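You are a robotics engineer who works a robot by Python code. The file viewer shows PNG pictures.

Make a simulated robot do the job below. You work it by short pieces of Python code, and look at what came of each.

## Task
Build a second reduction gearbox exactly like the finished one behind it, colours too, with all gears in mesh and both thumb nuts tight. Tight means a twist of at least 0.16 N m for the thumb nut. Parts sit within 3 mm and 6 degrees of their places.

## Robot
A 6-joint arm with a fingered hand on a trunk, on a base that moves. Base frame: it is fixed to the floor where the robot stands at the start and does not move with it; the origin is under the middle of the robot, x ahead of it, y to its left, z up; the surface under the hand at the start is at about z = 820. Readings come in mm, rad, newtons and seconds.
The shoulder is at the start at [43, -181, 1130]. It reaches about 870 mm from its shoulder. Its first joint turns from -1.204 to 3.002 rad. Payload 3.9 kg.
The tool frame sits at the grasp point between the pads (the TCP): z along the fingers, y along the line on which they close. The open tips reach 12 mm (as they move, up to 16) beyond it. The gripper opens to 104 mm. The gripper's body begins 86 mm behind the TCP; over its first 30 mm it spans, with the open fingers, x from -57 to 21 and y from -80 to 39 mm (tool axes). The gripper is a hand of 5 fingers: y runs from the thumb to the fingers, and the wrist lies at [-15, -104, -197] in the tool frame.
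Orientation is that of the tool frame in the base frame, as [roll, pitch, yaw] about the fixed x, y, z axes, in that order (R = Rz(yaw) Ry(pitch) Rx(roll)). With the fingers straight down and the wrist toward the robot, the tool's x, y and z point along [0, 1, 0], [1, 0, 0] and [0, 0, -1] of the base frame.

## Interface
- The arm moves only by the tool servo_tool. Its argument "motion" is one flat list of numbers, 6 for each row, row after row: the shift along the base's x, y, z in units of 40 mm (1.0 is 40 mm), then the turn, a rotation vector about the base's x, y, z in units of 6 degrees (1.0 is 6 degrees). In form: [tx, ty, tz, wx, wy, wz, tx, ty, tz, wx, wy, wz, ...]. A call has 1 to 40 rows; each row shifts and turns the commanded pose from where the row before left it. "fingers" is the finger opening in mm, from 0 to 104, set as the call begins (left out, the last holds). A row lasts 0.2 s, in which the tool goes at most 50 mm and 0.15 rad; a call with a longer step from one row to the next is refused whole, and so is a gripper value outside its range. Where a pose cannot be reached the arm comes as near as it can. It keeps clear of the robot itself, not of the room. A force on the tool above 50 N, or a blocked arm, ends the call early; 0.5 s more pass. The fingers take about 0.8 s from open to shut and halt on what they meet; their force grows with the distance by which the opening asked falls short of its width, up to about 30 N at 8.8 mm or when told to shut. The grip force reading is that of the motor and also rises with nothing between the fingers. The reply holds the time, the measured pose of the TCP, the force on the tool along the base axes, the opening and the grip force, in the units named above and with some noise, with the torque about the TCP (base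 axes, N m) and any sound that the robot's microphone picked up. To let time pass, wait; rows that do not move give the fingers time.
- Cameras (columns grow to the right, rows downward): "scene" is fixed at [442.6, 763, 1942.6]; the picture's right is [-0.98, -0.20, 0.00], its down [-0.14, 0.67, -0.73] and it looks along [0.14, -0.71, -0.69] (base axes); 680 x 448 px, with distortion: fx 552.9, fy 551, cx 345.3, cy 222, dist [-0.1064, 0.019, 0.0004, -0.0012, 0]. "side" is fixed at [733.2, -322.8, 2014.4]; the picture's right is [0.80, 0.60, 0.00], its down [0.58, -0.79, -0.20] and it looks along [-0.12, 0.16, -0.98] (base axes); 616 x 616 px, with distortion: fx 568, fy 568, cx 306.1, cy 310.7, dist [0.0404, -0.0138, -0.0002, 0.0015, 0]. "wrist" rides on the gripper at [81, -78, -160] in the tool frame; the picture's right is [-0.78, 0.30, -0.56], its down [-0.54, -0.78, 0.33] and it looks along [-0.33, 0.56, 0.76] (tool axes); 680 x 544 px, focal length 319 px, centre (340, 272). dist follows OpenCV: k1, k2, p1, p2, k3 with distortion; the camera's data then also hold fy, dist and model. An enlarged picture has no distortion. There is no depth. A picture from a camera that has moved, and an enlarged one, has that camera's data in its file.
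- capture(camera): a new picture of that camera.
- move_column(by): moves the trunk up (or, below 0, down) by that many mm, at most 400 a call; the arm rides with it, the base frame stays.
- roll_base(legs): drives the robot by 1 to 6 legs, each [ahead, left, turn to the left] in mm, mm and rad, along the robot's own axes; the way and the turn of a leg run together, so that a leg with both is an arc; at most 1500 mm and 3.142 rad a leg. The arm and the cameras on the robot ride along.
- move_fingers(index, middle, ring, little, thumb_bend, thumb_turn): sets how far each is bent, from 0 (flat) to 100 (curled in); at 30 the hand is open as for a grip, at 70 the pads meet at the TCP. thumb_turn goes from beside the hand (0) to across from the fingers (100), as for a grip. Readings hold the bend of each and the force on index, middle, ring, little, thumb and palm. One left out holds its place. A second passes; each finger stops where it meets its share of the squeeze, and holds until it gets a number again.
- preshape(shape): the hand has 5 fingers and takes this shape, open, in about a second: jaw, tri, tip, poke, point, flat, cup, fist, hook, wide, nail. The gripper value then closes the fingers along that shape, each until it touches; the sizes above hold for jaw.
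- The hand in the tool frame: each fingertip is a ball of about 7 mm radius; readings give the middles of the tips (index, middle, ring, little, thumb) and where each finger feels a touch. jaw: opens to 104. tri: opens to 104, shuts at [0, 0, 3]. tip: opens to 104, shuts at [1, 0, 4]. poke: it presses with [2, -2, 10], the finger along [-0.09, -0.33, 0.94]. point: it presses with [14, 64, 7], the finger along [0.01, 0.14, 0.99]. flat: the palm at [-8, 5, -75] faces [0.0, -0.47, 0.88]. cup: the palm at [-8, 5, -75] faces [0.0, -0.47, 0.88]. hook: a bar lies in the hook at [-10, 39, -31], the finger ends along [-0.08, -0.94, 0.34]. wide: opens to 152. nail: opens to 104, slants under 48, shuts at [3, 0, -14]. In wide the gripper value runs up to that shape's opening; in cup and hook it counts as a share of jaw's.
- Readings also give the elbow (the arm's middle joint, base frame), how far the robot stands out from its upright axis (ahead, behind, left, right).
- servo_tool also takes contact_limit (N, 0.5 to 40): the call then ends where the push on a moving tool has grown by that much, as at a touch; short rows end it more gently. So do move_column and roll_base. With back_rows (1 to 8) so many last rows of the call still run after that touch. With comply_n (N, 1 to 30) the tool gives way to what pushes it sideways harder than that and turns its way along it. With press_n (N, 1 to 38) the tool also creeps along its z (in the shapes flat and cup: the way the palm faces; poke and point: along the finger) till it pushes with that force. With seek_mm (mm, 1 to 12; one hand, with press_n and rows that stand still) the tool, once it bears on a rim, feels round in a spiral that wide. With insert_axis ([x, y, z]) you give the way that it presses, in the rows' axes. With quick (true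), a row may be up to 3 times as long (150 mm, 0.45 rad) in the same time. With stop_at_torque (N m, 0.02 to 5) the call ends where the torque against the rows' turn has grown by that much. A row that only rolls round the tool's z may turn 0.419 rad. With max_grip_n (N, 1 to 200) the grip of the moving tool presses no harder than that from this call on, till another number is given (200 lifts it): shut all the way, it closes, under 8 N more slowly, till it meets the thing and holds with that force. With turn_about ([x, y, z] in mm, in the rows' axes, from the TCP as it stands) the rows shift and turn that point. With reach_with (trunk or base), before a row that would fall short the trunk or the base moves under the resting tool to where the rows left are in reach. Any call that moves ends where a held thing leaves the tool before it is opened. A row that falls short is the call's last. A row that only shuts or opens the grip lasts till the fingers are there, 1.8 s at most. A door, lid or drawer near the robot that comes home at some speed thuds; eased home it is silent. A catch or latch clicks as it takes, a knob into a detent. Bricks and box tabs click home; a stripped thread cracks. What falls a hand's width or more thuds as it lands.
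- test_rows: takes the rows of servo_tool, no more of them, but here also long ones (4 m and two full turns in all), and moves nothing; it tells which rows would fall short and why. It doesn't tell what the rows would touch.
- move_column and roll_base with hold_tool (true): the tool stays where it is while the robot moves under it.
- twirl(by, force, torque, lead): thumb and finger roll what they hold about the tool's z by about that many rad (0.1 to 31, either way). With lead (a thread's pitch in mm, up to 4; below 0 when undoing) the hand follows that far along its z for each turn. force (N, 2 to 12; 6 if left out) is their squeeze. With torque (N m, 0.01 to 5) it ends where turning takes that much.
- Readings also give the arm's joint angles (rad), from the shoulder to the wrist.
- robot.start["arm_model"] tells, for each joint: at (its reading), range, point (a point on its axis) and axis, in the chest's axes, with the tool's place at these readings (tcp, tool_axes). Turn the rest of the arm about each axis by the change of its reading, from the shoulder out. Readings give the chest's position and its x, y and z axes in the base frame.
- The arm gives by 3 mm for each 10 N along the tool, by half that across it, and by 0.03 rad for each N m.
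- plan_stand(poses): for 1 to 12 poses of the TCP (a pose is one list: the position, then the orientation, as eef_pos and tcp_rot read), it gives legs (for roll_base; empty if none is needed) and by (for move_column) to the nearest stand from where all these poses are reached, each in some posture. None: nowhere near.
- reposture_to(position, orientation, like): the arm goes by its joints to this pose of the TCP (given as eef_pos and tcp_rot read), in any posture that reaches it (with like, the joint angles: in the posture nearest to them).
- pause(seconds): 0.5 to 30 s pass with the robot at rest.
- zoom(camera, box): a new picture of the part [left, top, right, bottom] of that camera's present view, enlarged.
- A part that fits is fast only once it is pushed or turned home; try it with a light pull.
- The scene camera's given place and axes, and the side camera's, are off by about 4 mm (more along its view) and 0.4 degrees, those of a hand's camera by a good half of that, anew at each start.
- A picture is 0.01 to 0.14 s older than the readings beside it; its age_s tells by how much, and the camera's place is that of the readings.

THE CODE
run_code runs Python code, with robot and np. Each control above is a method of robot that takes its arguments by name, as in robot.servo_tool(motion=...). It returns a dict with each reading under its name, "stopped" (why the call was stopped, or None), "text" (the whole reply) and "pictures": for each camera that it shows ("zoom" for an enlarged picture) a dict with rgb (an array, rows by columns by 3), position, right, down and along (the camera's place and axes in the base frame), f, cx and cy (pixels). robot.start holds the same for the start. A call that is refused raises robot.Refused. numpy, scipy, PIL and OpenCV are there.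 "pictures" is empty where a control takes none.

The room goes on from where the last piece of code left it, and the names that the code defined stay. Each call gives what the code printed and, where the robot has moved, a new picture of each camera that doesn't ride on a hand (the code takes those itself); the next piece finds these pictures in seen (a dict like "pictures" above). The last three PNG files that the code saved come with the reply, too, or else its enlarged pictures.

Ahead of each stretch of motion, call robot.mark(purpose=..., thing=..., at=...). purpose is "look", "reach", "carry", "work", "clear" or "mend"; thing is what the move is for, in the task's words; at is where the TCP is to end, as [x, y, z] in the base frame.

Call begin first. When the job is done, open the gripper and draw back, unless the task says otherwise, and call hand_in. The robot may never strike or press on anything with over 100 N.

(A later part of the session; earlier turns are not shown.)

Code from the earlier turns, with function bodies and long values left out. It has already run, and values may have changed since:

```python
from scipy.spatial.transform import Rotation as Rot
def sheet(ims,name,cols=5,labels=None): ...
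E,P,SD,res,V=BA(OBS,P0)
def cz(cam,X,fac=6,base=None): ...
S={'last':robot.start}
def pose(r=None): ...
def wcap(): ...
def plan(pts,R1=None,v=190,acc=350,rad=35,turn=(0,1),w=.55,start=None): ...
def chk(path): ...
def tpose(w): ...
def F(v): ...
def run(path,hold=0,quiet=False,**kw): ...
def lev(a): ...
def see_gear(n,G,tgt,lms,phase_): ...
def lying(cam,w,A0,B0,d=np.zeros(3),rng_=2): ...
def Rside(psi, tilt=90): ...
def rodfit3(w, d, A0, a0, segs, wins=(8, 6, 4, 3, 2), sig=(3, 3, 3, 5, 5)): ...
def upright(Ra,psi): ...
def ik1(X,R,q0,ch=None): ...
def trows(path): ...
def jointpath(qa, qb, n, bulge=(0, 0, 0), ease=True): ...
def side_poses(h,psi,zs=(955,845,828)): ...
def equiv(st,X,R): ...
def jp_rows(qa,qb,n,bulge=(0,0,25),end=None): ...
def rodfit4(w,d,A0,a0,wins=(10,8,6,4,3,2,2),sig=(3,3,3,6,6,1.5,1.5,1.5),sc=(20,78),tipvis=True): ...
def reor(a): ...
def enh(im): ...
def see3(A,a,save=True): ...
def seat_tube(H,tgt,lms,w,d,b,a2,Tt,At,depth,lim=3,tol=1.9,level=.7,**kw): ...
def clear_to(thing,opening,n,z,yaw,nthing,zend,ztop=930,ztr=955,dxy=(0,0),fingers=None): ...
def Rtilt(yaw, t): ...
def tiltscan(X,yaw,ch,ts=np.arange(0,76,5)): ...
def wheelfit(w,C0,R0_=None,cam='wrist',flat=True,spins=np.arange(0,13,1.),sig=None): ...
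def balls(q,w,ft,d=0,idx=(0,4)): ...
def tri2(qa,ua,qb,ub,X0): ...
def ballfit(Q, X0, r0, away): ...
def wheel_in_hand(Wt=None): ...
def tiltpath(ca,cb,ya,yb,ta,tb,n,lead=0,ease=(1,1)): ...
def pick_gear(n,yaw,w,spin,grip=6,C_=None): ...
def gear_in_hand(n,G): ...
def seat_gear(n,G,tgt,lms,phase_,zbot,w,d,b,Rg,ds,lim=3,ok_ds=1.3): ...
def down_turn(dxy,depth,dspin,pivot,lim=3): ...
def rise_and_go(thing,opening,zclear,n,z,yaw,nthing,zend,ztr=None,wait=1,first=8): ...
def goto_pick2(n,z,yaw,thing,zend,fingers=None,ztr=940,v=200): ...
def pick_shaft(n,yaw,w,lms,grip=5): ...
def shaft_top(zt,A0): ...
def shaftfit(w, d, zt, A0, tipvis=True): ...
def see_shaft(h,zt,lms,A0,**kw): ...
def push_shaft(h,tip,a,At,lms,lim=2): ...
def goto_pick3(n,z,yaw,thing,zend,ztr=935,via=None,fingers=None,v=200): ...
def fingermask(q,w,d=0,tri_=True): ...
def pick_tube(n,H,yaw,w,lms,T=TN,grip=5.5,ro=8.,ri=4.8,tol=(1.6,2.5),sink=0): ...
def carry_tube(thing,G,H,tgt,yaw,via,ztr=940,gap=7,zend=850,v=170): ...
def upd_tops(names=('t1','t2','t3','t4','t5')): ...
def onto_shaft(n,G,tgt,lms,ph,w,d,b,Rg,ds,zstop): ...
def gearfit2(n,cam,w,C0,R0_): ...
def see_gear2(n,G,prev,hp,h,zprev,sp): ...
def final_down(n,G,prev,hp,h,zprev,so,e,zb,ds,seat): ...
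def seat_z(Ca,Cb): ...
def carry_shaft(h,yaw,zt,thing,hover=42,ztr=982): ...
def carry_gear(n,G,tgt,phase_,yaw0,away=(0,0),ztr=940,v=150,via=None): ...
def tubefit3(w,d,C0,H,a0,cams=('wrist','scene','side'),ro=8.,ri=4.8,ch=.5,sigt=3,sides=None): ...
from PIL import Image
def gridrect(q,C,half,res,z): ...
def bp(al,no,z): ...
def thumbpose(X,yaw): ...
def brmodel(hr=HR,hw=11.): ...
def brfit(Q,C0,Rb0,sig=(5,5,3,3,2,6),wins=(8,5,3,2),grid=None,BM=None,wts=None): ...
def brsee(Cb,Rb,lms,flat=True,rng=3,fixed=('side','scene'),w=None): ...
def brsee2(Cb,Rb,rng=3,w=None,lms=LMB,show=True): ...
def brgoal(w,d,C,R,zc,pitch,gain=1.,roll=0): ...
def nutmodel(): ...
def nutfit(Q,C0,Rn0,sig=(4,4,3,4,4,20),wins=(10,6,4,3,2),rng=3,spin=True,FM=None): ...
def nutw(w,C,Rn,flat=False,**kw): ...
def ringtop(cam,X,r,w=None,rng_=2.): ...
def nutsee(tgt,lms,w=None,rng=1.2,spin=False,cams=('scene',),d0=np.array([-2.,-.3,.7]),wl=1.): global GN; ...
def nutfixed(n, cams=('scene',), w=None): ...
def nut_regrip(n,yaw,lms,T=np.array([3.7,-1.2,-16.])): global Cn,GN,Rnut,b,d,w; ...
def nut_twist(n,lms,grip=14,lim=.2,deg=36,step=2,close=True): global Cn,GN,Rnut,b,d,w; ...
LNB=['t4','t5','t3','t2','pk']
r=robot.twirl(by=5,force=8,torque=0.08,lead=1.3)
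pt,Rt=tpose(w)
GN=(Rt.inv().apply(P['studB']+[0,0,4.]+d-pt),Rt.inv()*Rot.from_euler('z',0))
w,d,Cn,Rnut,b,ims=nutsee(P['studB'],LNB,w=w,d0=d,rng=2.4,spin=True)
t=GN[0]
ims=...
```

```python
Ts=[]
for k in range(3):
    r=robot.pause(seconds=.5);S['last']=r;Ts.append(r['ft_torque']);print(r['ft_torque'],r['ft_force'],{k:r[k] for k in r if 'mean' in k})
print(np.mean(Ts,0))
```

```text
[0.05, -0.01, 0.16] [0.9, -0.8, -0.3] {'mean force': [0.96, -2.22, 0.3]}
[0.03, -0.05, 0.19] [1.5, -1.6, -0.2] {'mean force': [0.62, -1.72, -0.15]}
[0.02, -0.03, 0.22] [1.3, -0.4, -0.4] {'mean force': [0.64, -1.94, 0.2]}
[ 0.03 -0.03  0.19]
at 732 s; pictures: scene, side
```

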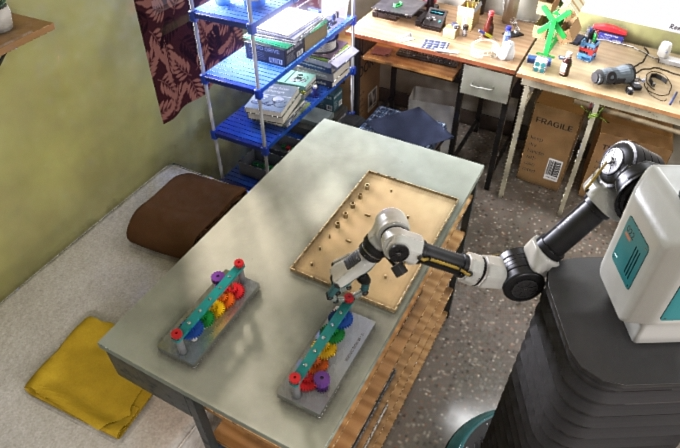

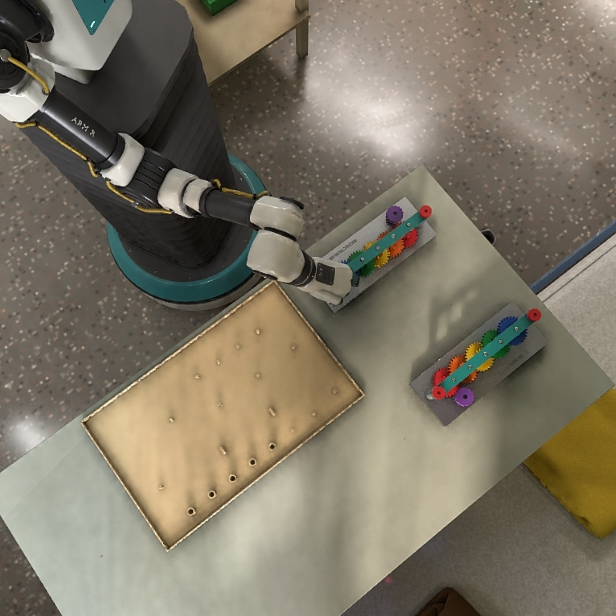

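```python
robot.mark(purpose='work',thing='thumb nut',at=F(S['cmd'][0]))
ims=nut_twist('studB',LNB,lim=.09,deg=6,step=1.5,close=False);print(S['last']['text'][:160])
sheet(ims,'a.png',2)
```

```text
pos [605.3 -61.7 900.4] err [ 0.21 -0.21  0.  ] [-0.03 -0.08  0.38] F [-0.6, -2.0, 0.3] T [0.03, -0.05, 0.25] gap 17.9 grip 13.8 stop None
[13.9, 0.1, 0.0, 0.0, 16.2, 0.1] [[2.0, 11.8, -9.9], None, None, None, [2.9, -13.1, -12.0]] [[2.7, 16.4, -12.5], [-7.7, -2.1, -58.3], [-24.7, -3.9, -65.7], [-37.1, -5.6, -70.2], [1.7, -18.1, -15.3]]
hand turned 5.729577951308244
nut top in tool [  4.82  -1.71 -16.01] lean [ 0.27 -0.17] spin in tool 28.685747365716622 fit 0.31
['t4', 't5', 't3', 't2', 'pk', 'scene'] d wrist [-3.09 -0.38 -0.07] d [-2.97 -0.32 -0.24] res [ 0.04  0.07 -0.02  0.04  0.09 -0.05  0.03  0.04 -0.39 -0.26  0.01 -0.02] 
bottom - stud [-0.23  0.34 -8.08] (wrist only [-0.11  0.39 -8.24] ) cmd-true [-2.8  1.9 -0.3]
nut turned (mod 30) 2.1306380819977457
clock: 733.3
eef_pos: [605.3, -61.7, 900.4]
tcp_rot: [3.136, -0.002, 1.975]
ft_force: [-0.6, -2.0, 0.3]
ft_torque: [0.03, -0.05, 0.25]
finger_gap: 17.9
grasp_fo
at 733 s; pictures: scene, side, a.png
```

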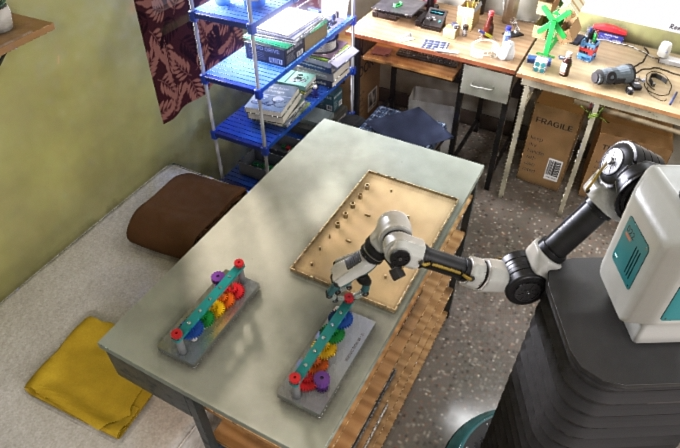

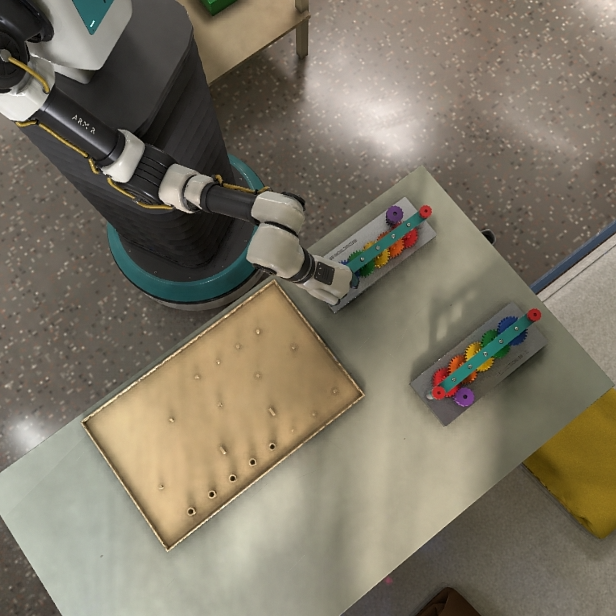

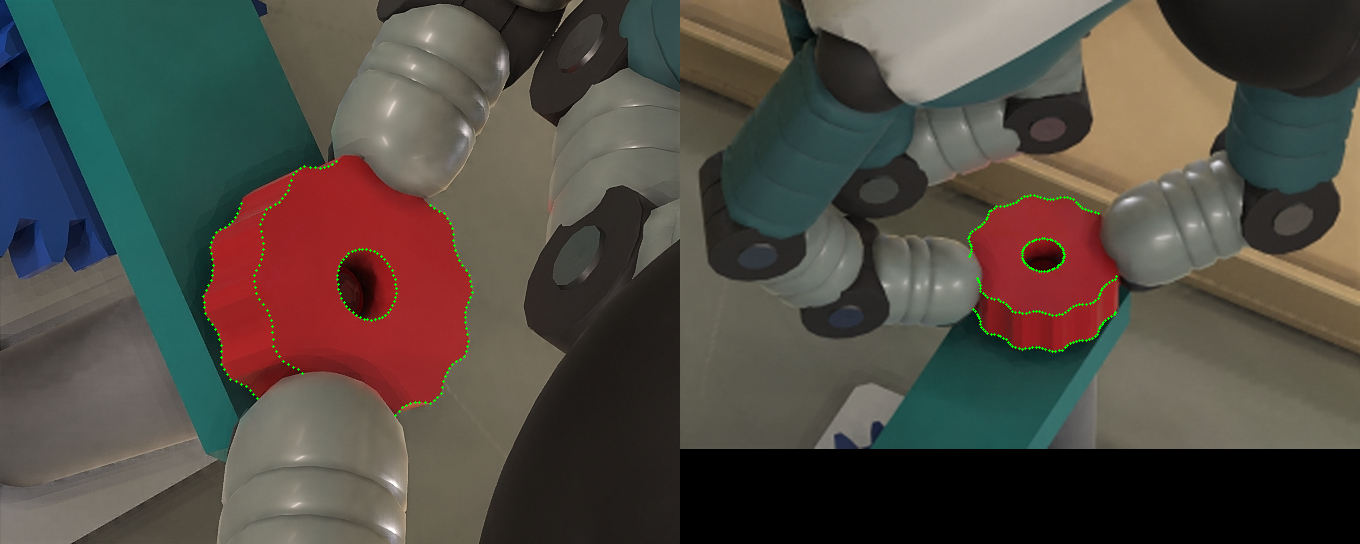

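```python
c,Rc=S['cmd'];end=np.array([545,-200,1010.]);robot.mark(purpose='clear',thing='thumb nut',at=F(end))
path=[(c+[0,0,z],Rc) for z in(0,2,9)]+plan([c+[0,0,60],end],100,v=170,acc=300,rad=35,turn=(.2,1),start=(c+[0,0,9],Rc));assert chk(path)
r=run(path,fingers=44);print(r['finger forces'])
MM=(P['mnutA']+P['mnutB'])/2-[0,0,35]
sheet([cz('scene',P['h3']+[0,0,40],4.)['rgb'],cz('scene',MM,4.)['rgb'],cz('side',P['h3']+[0,0,40],3.6)['rgb'],cz('side',MM,3.6)['rgb']],'a.png',2)
ims=nutfixed('studA',('scene','side'))+nutfixed('studB',('scene','side'))
w=wcap();Image.fromarray(w['rgb']).save('b.png')
```

```text
err 0.000 sm 0.28 mg 0.31 dq 0.10 elz 1005 q [ 0.31  0.37  2.07  0.33 -1.69  0.2 ]
pos [ 543.7 -202.1 1009.7] err [-1.3 -2.1 -0.3] [-0.12  0.01  0.21] F [-0.1, -0.4, 0.3] T [-0.01, 0.03, -0.04] gap 44.1 grip 0.1 stop None
[0.0, 0.1, 0.0, 0.0, 0.0, 0.0]
studA scene top z 916.38 off [-0.09 -0.03] spin 25.74 0.13
studA side top z 916.71 off [0.2  0.02] spin 25.65 0.31
studB scene top z 916.25 off [-0.13 -0.02] spin 22.83 0.01
studB side top z 917.19 off [0.21 0.11] spin 22.83 0.49
at 737 s; pictures: scene, side, a.png, b.png
```

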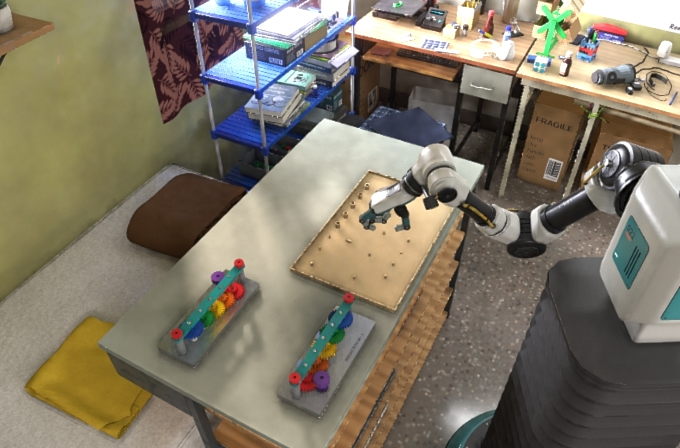

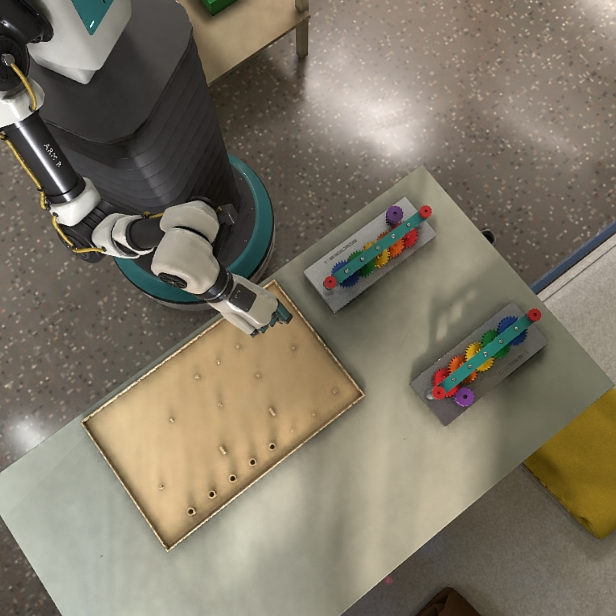

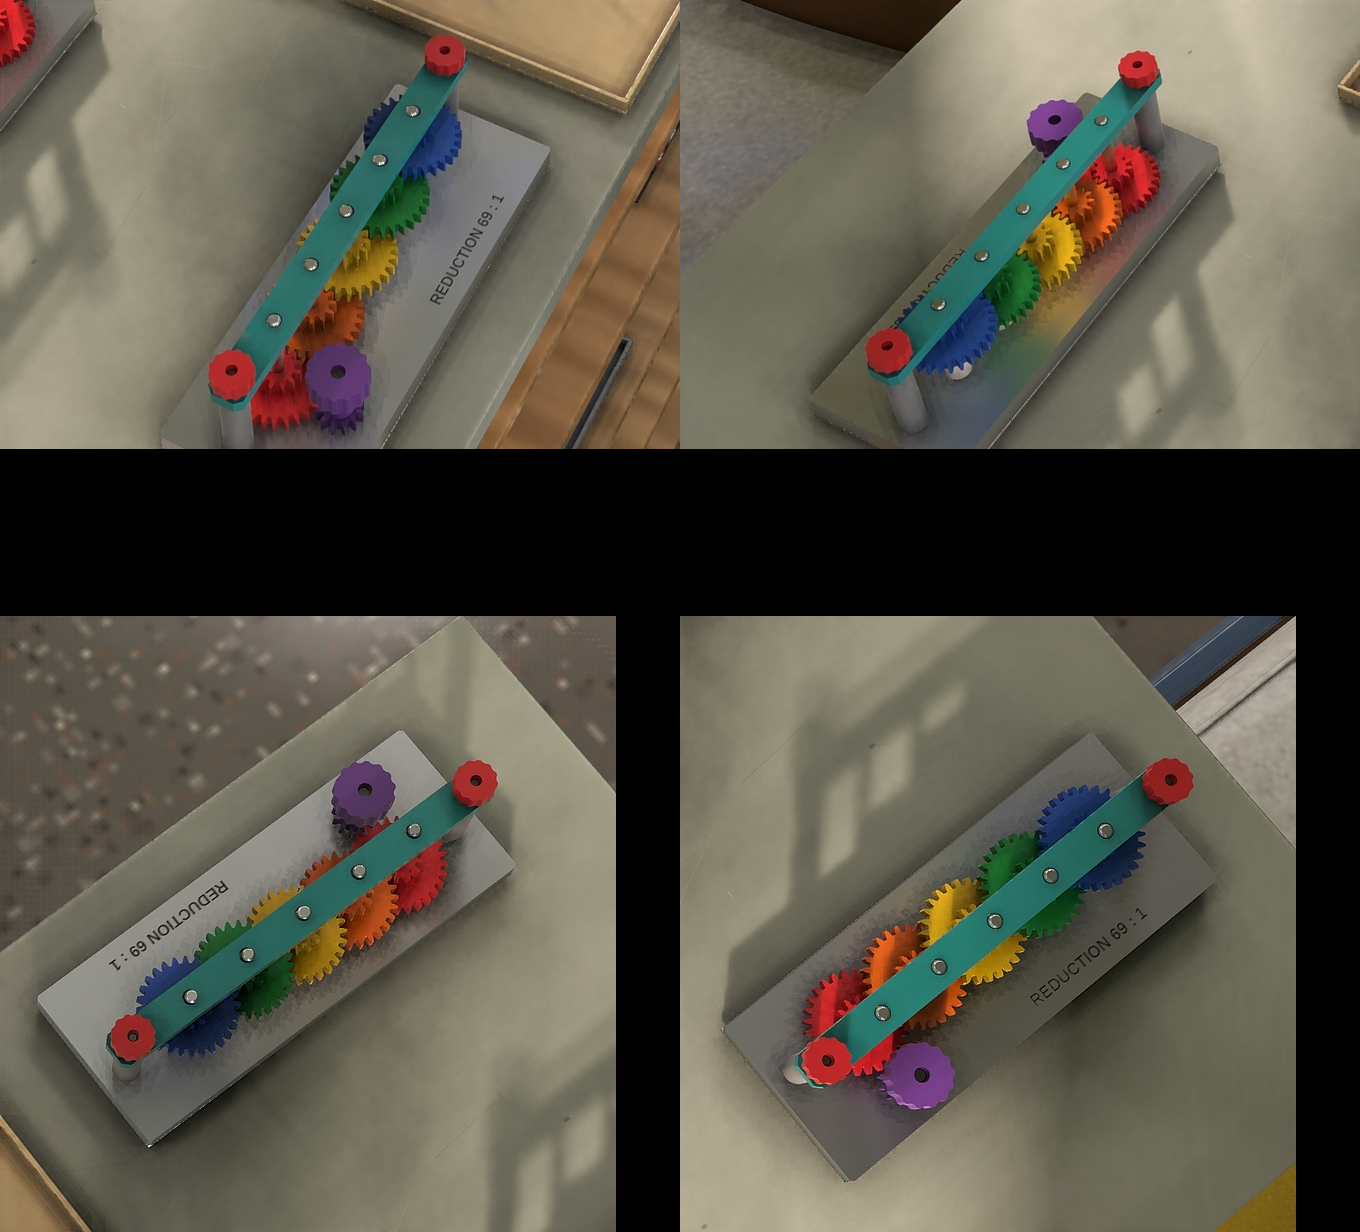

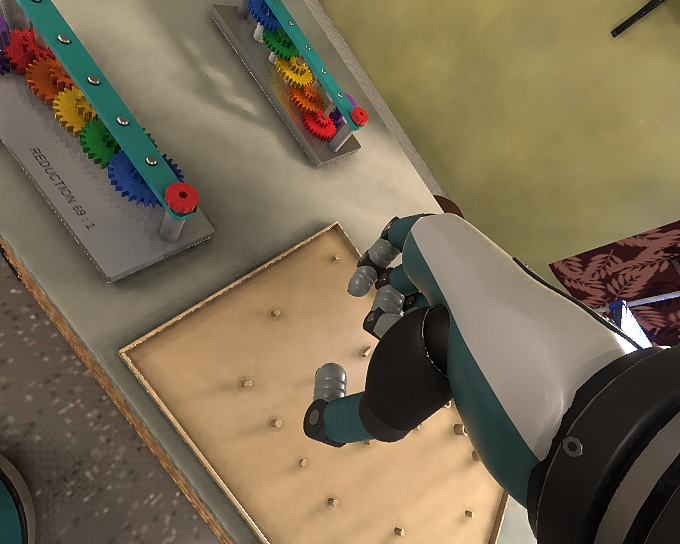

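```python
ims=[cz('scene',(P['h1']+P['h2'])/2+[-12,8,18],9)['rgb'],cz('scene',(P['h3']+P['h4'])/2+[0,0,32],8)['rgb'],cz('wrist',(P['h2']+P['h3'])/2+[0,0,22],4.5,w)['rgb'],cz('wrist',(P['h4']+P['h5'])/2+[0,0,38],4,w)['rgb']]
sheet(ims,'a.png',2)
a=np.asarray(robot.start['pictures']['side']['rgb']);b_=np.asarray(robot.capture(camera='side')['pictures']['side']['rgb'])
sheet([a,b_,(a//2+b_//2)],'b.png',3)
```

```text
at 737 s; pictures: a.png, b.png
```

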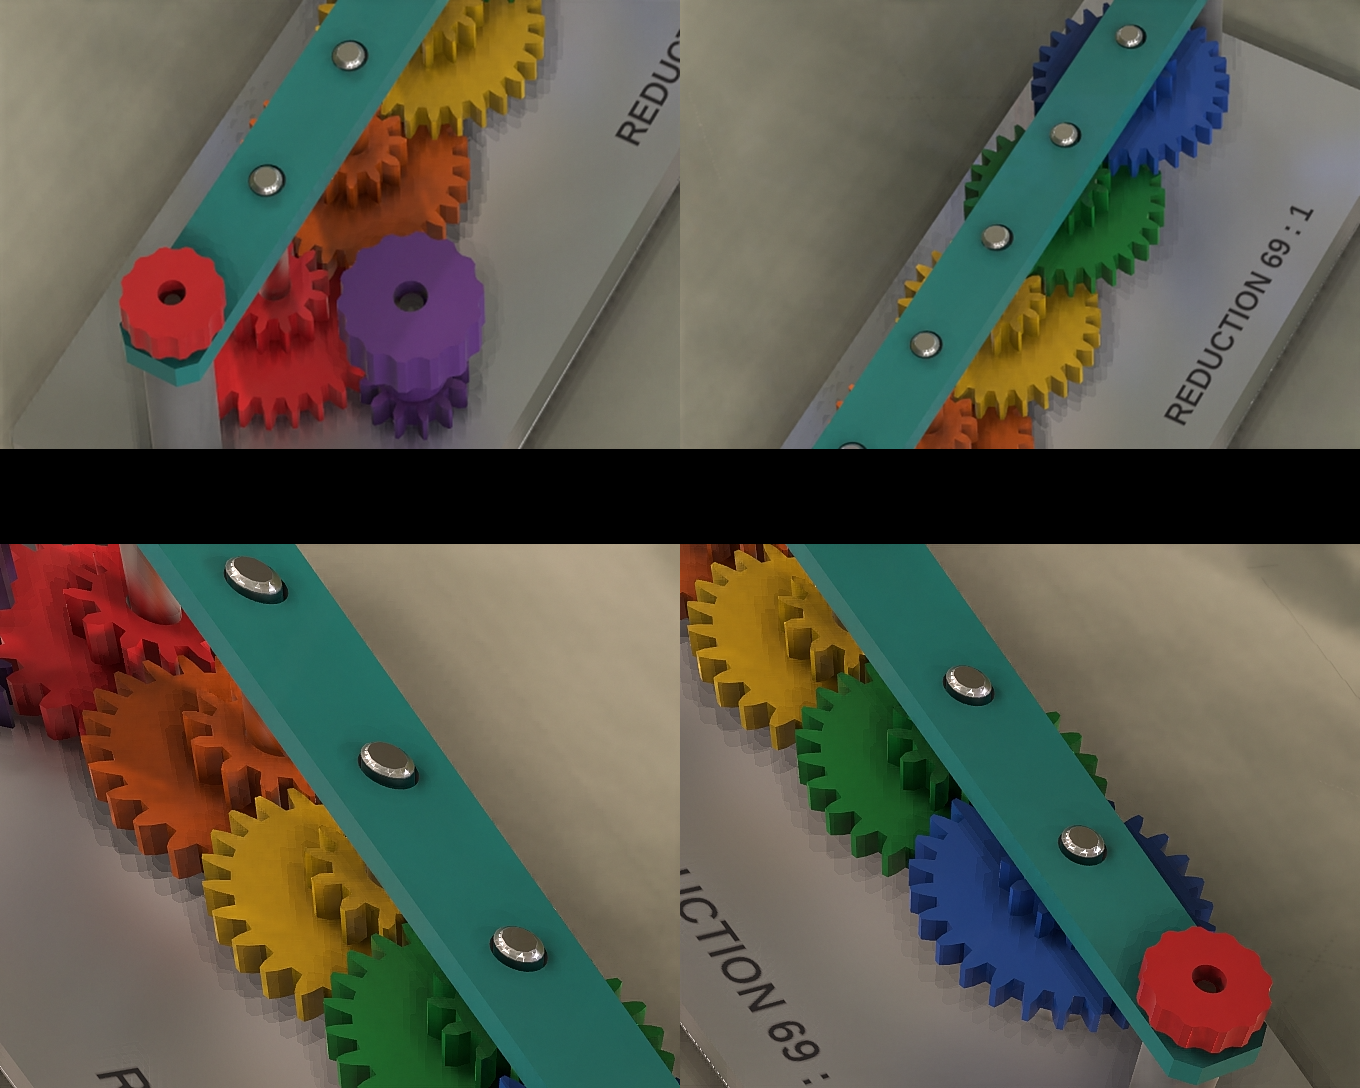

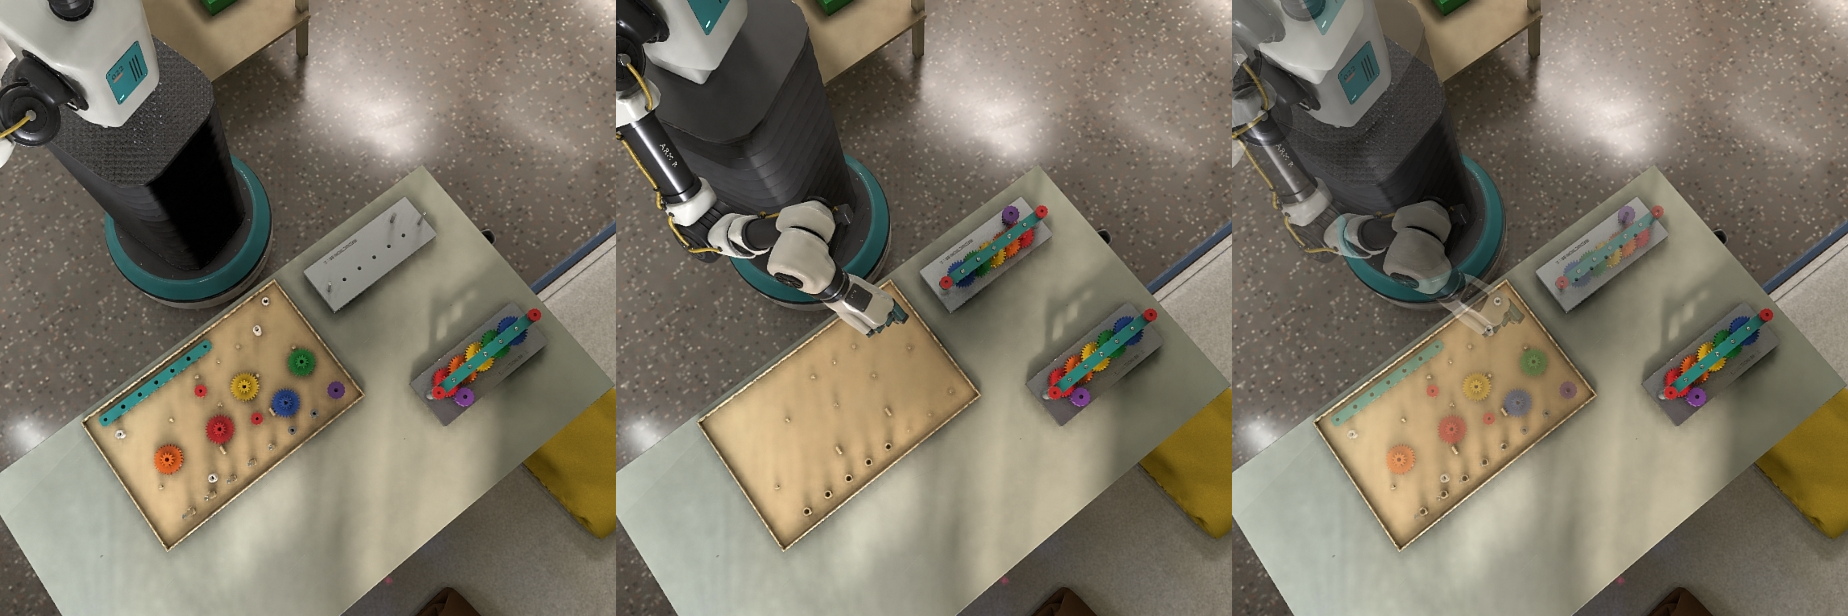

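Request:
hand_in()

```text
Handed in.
```

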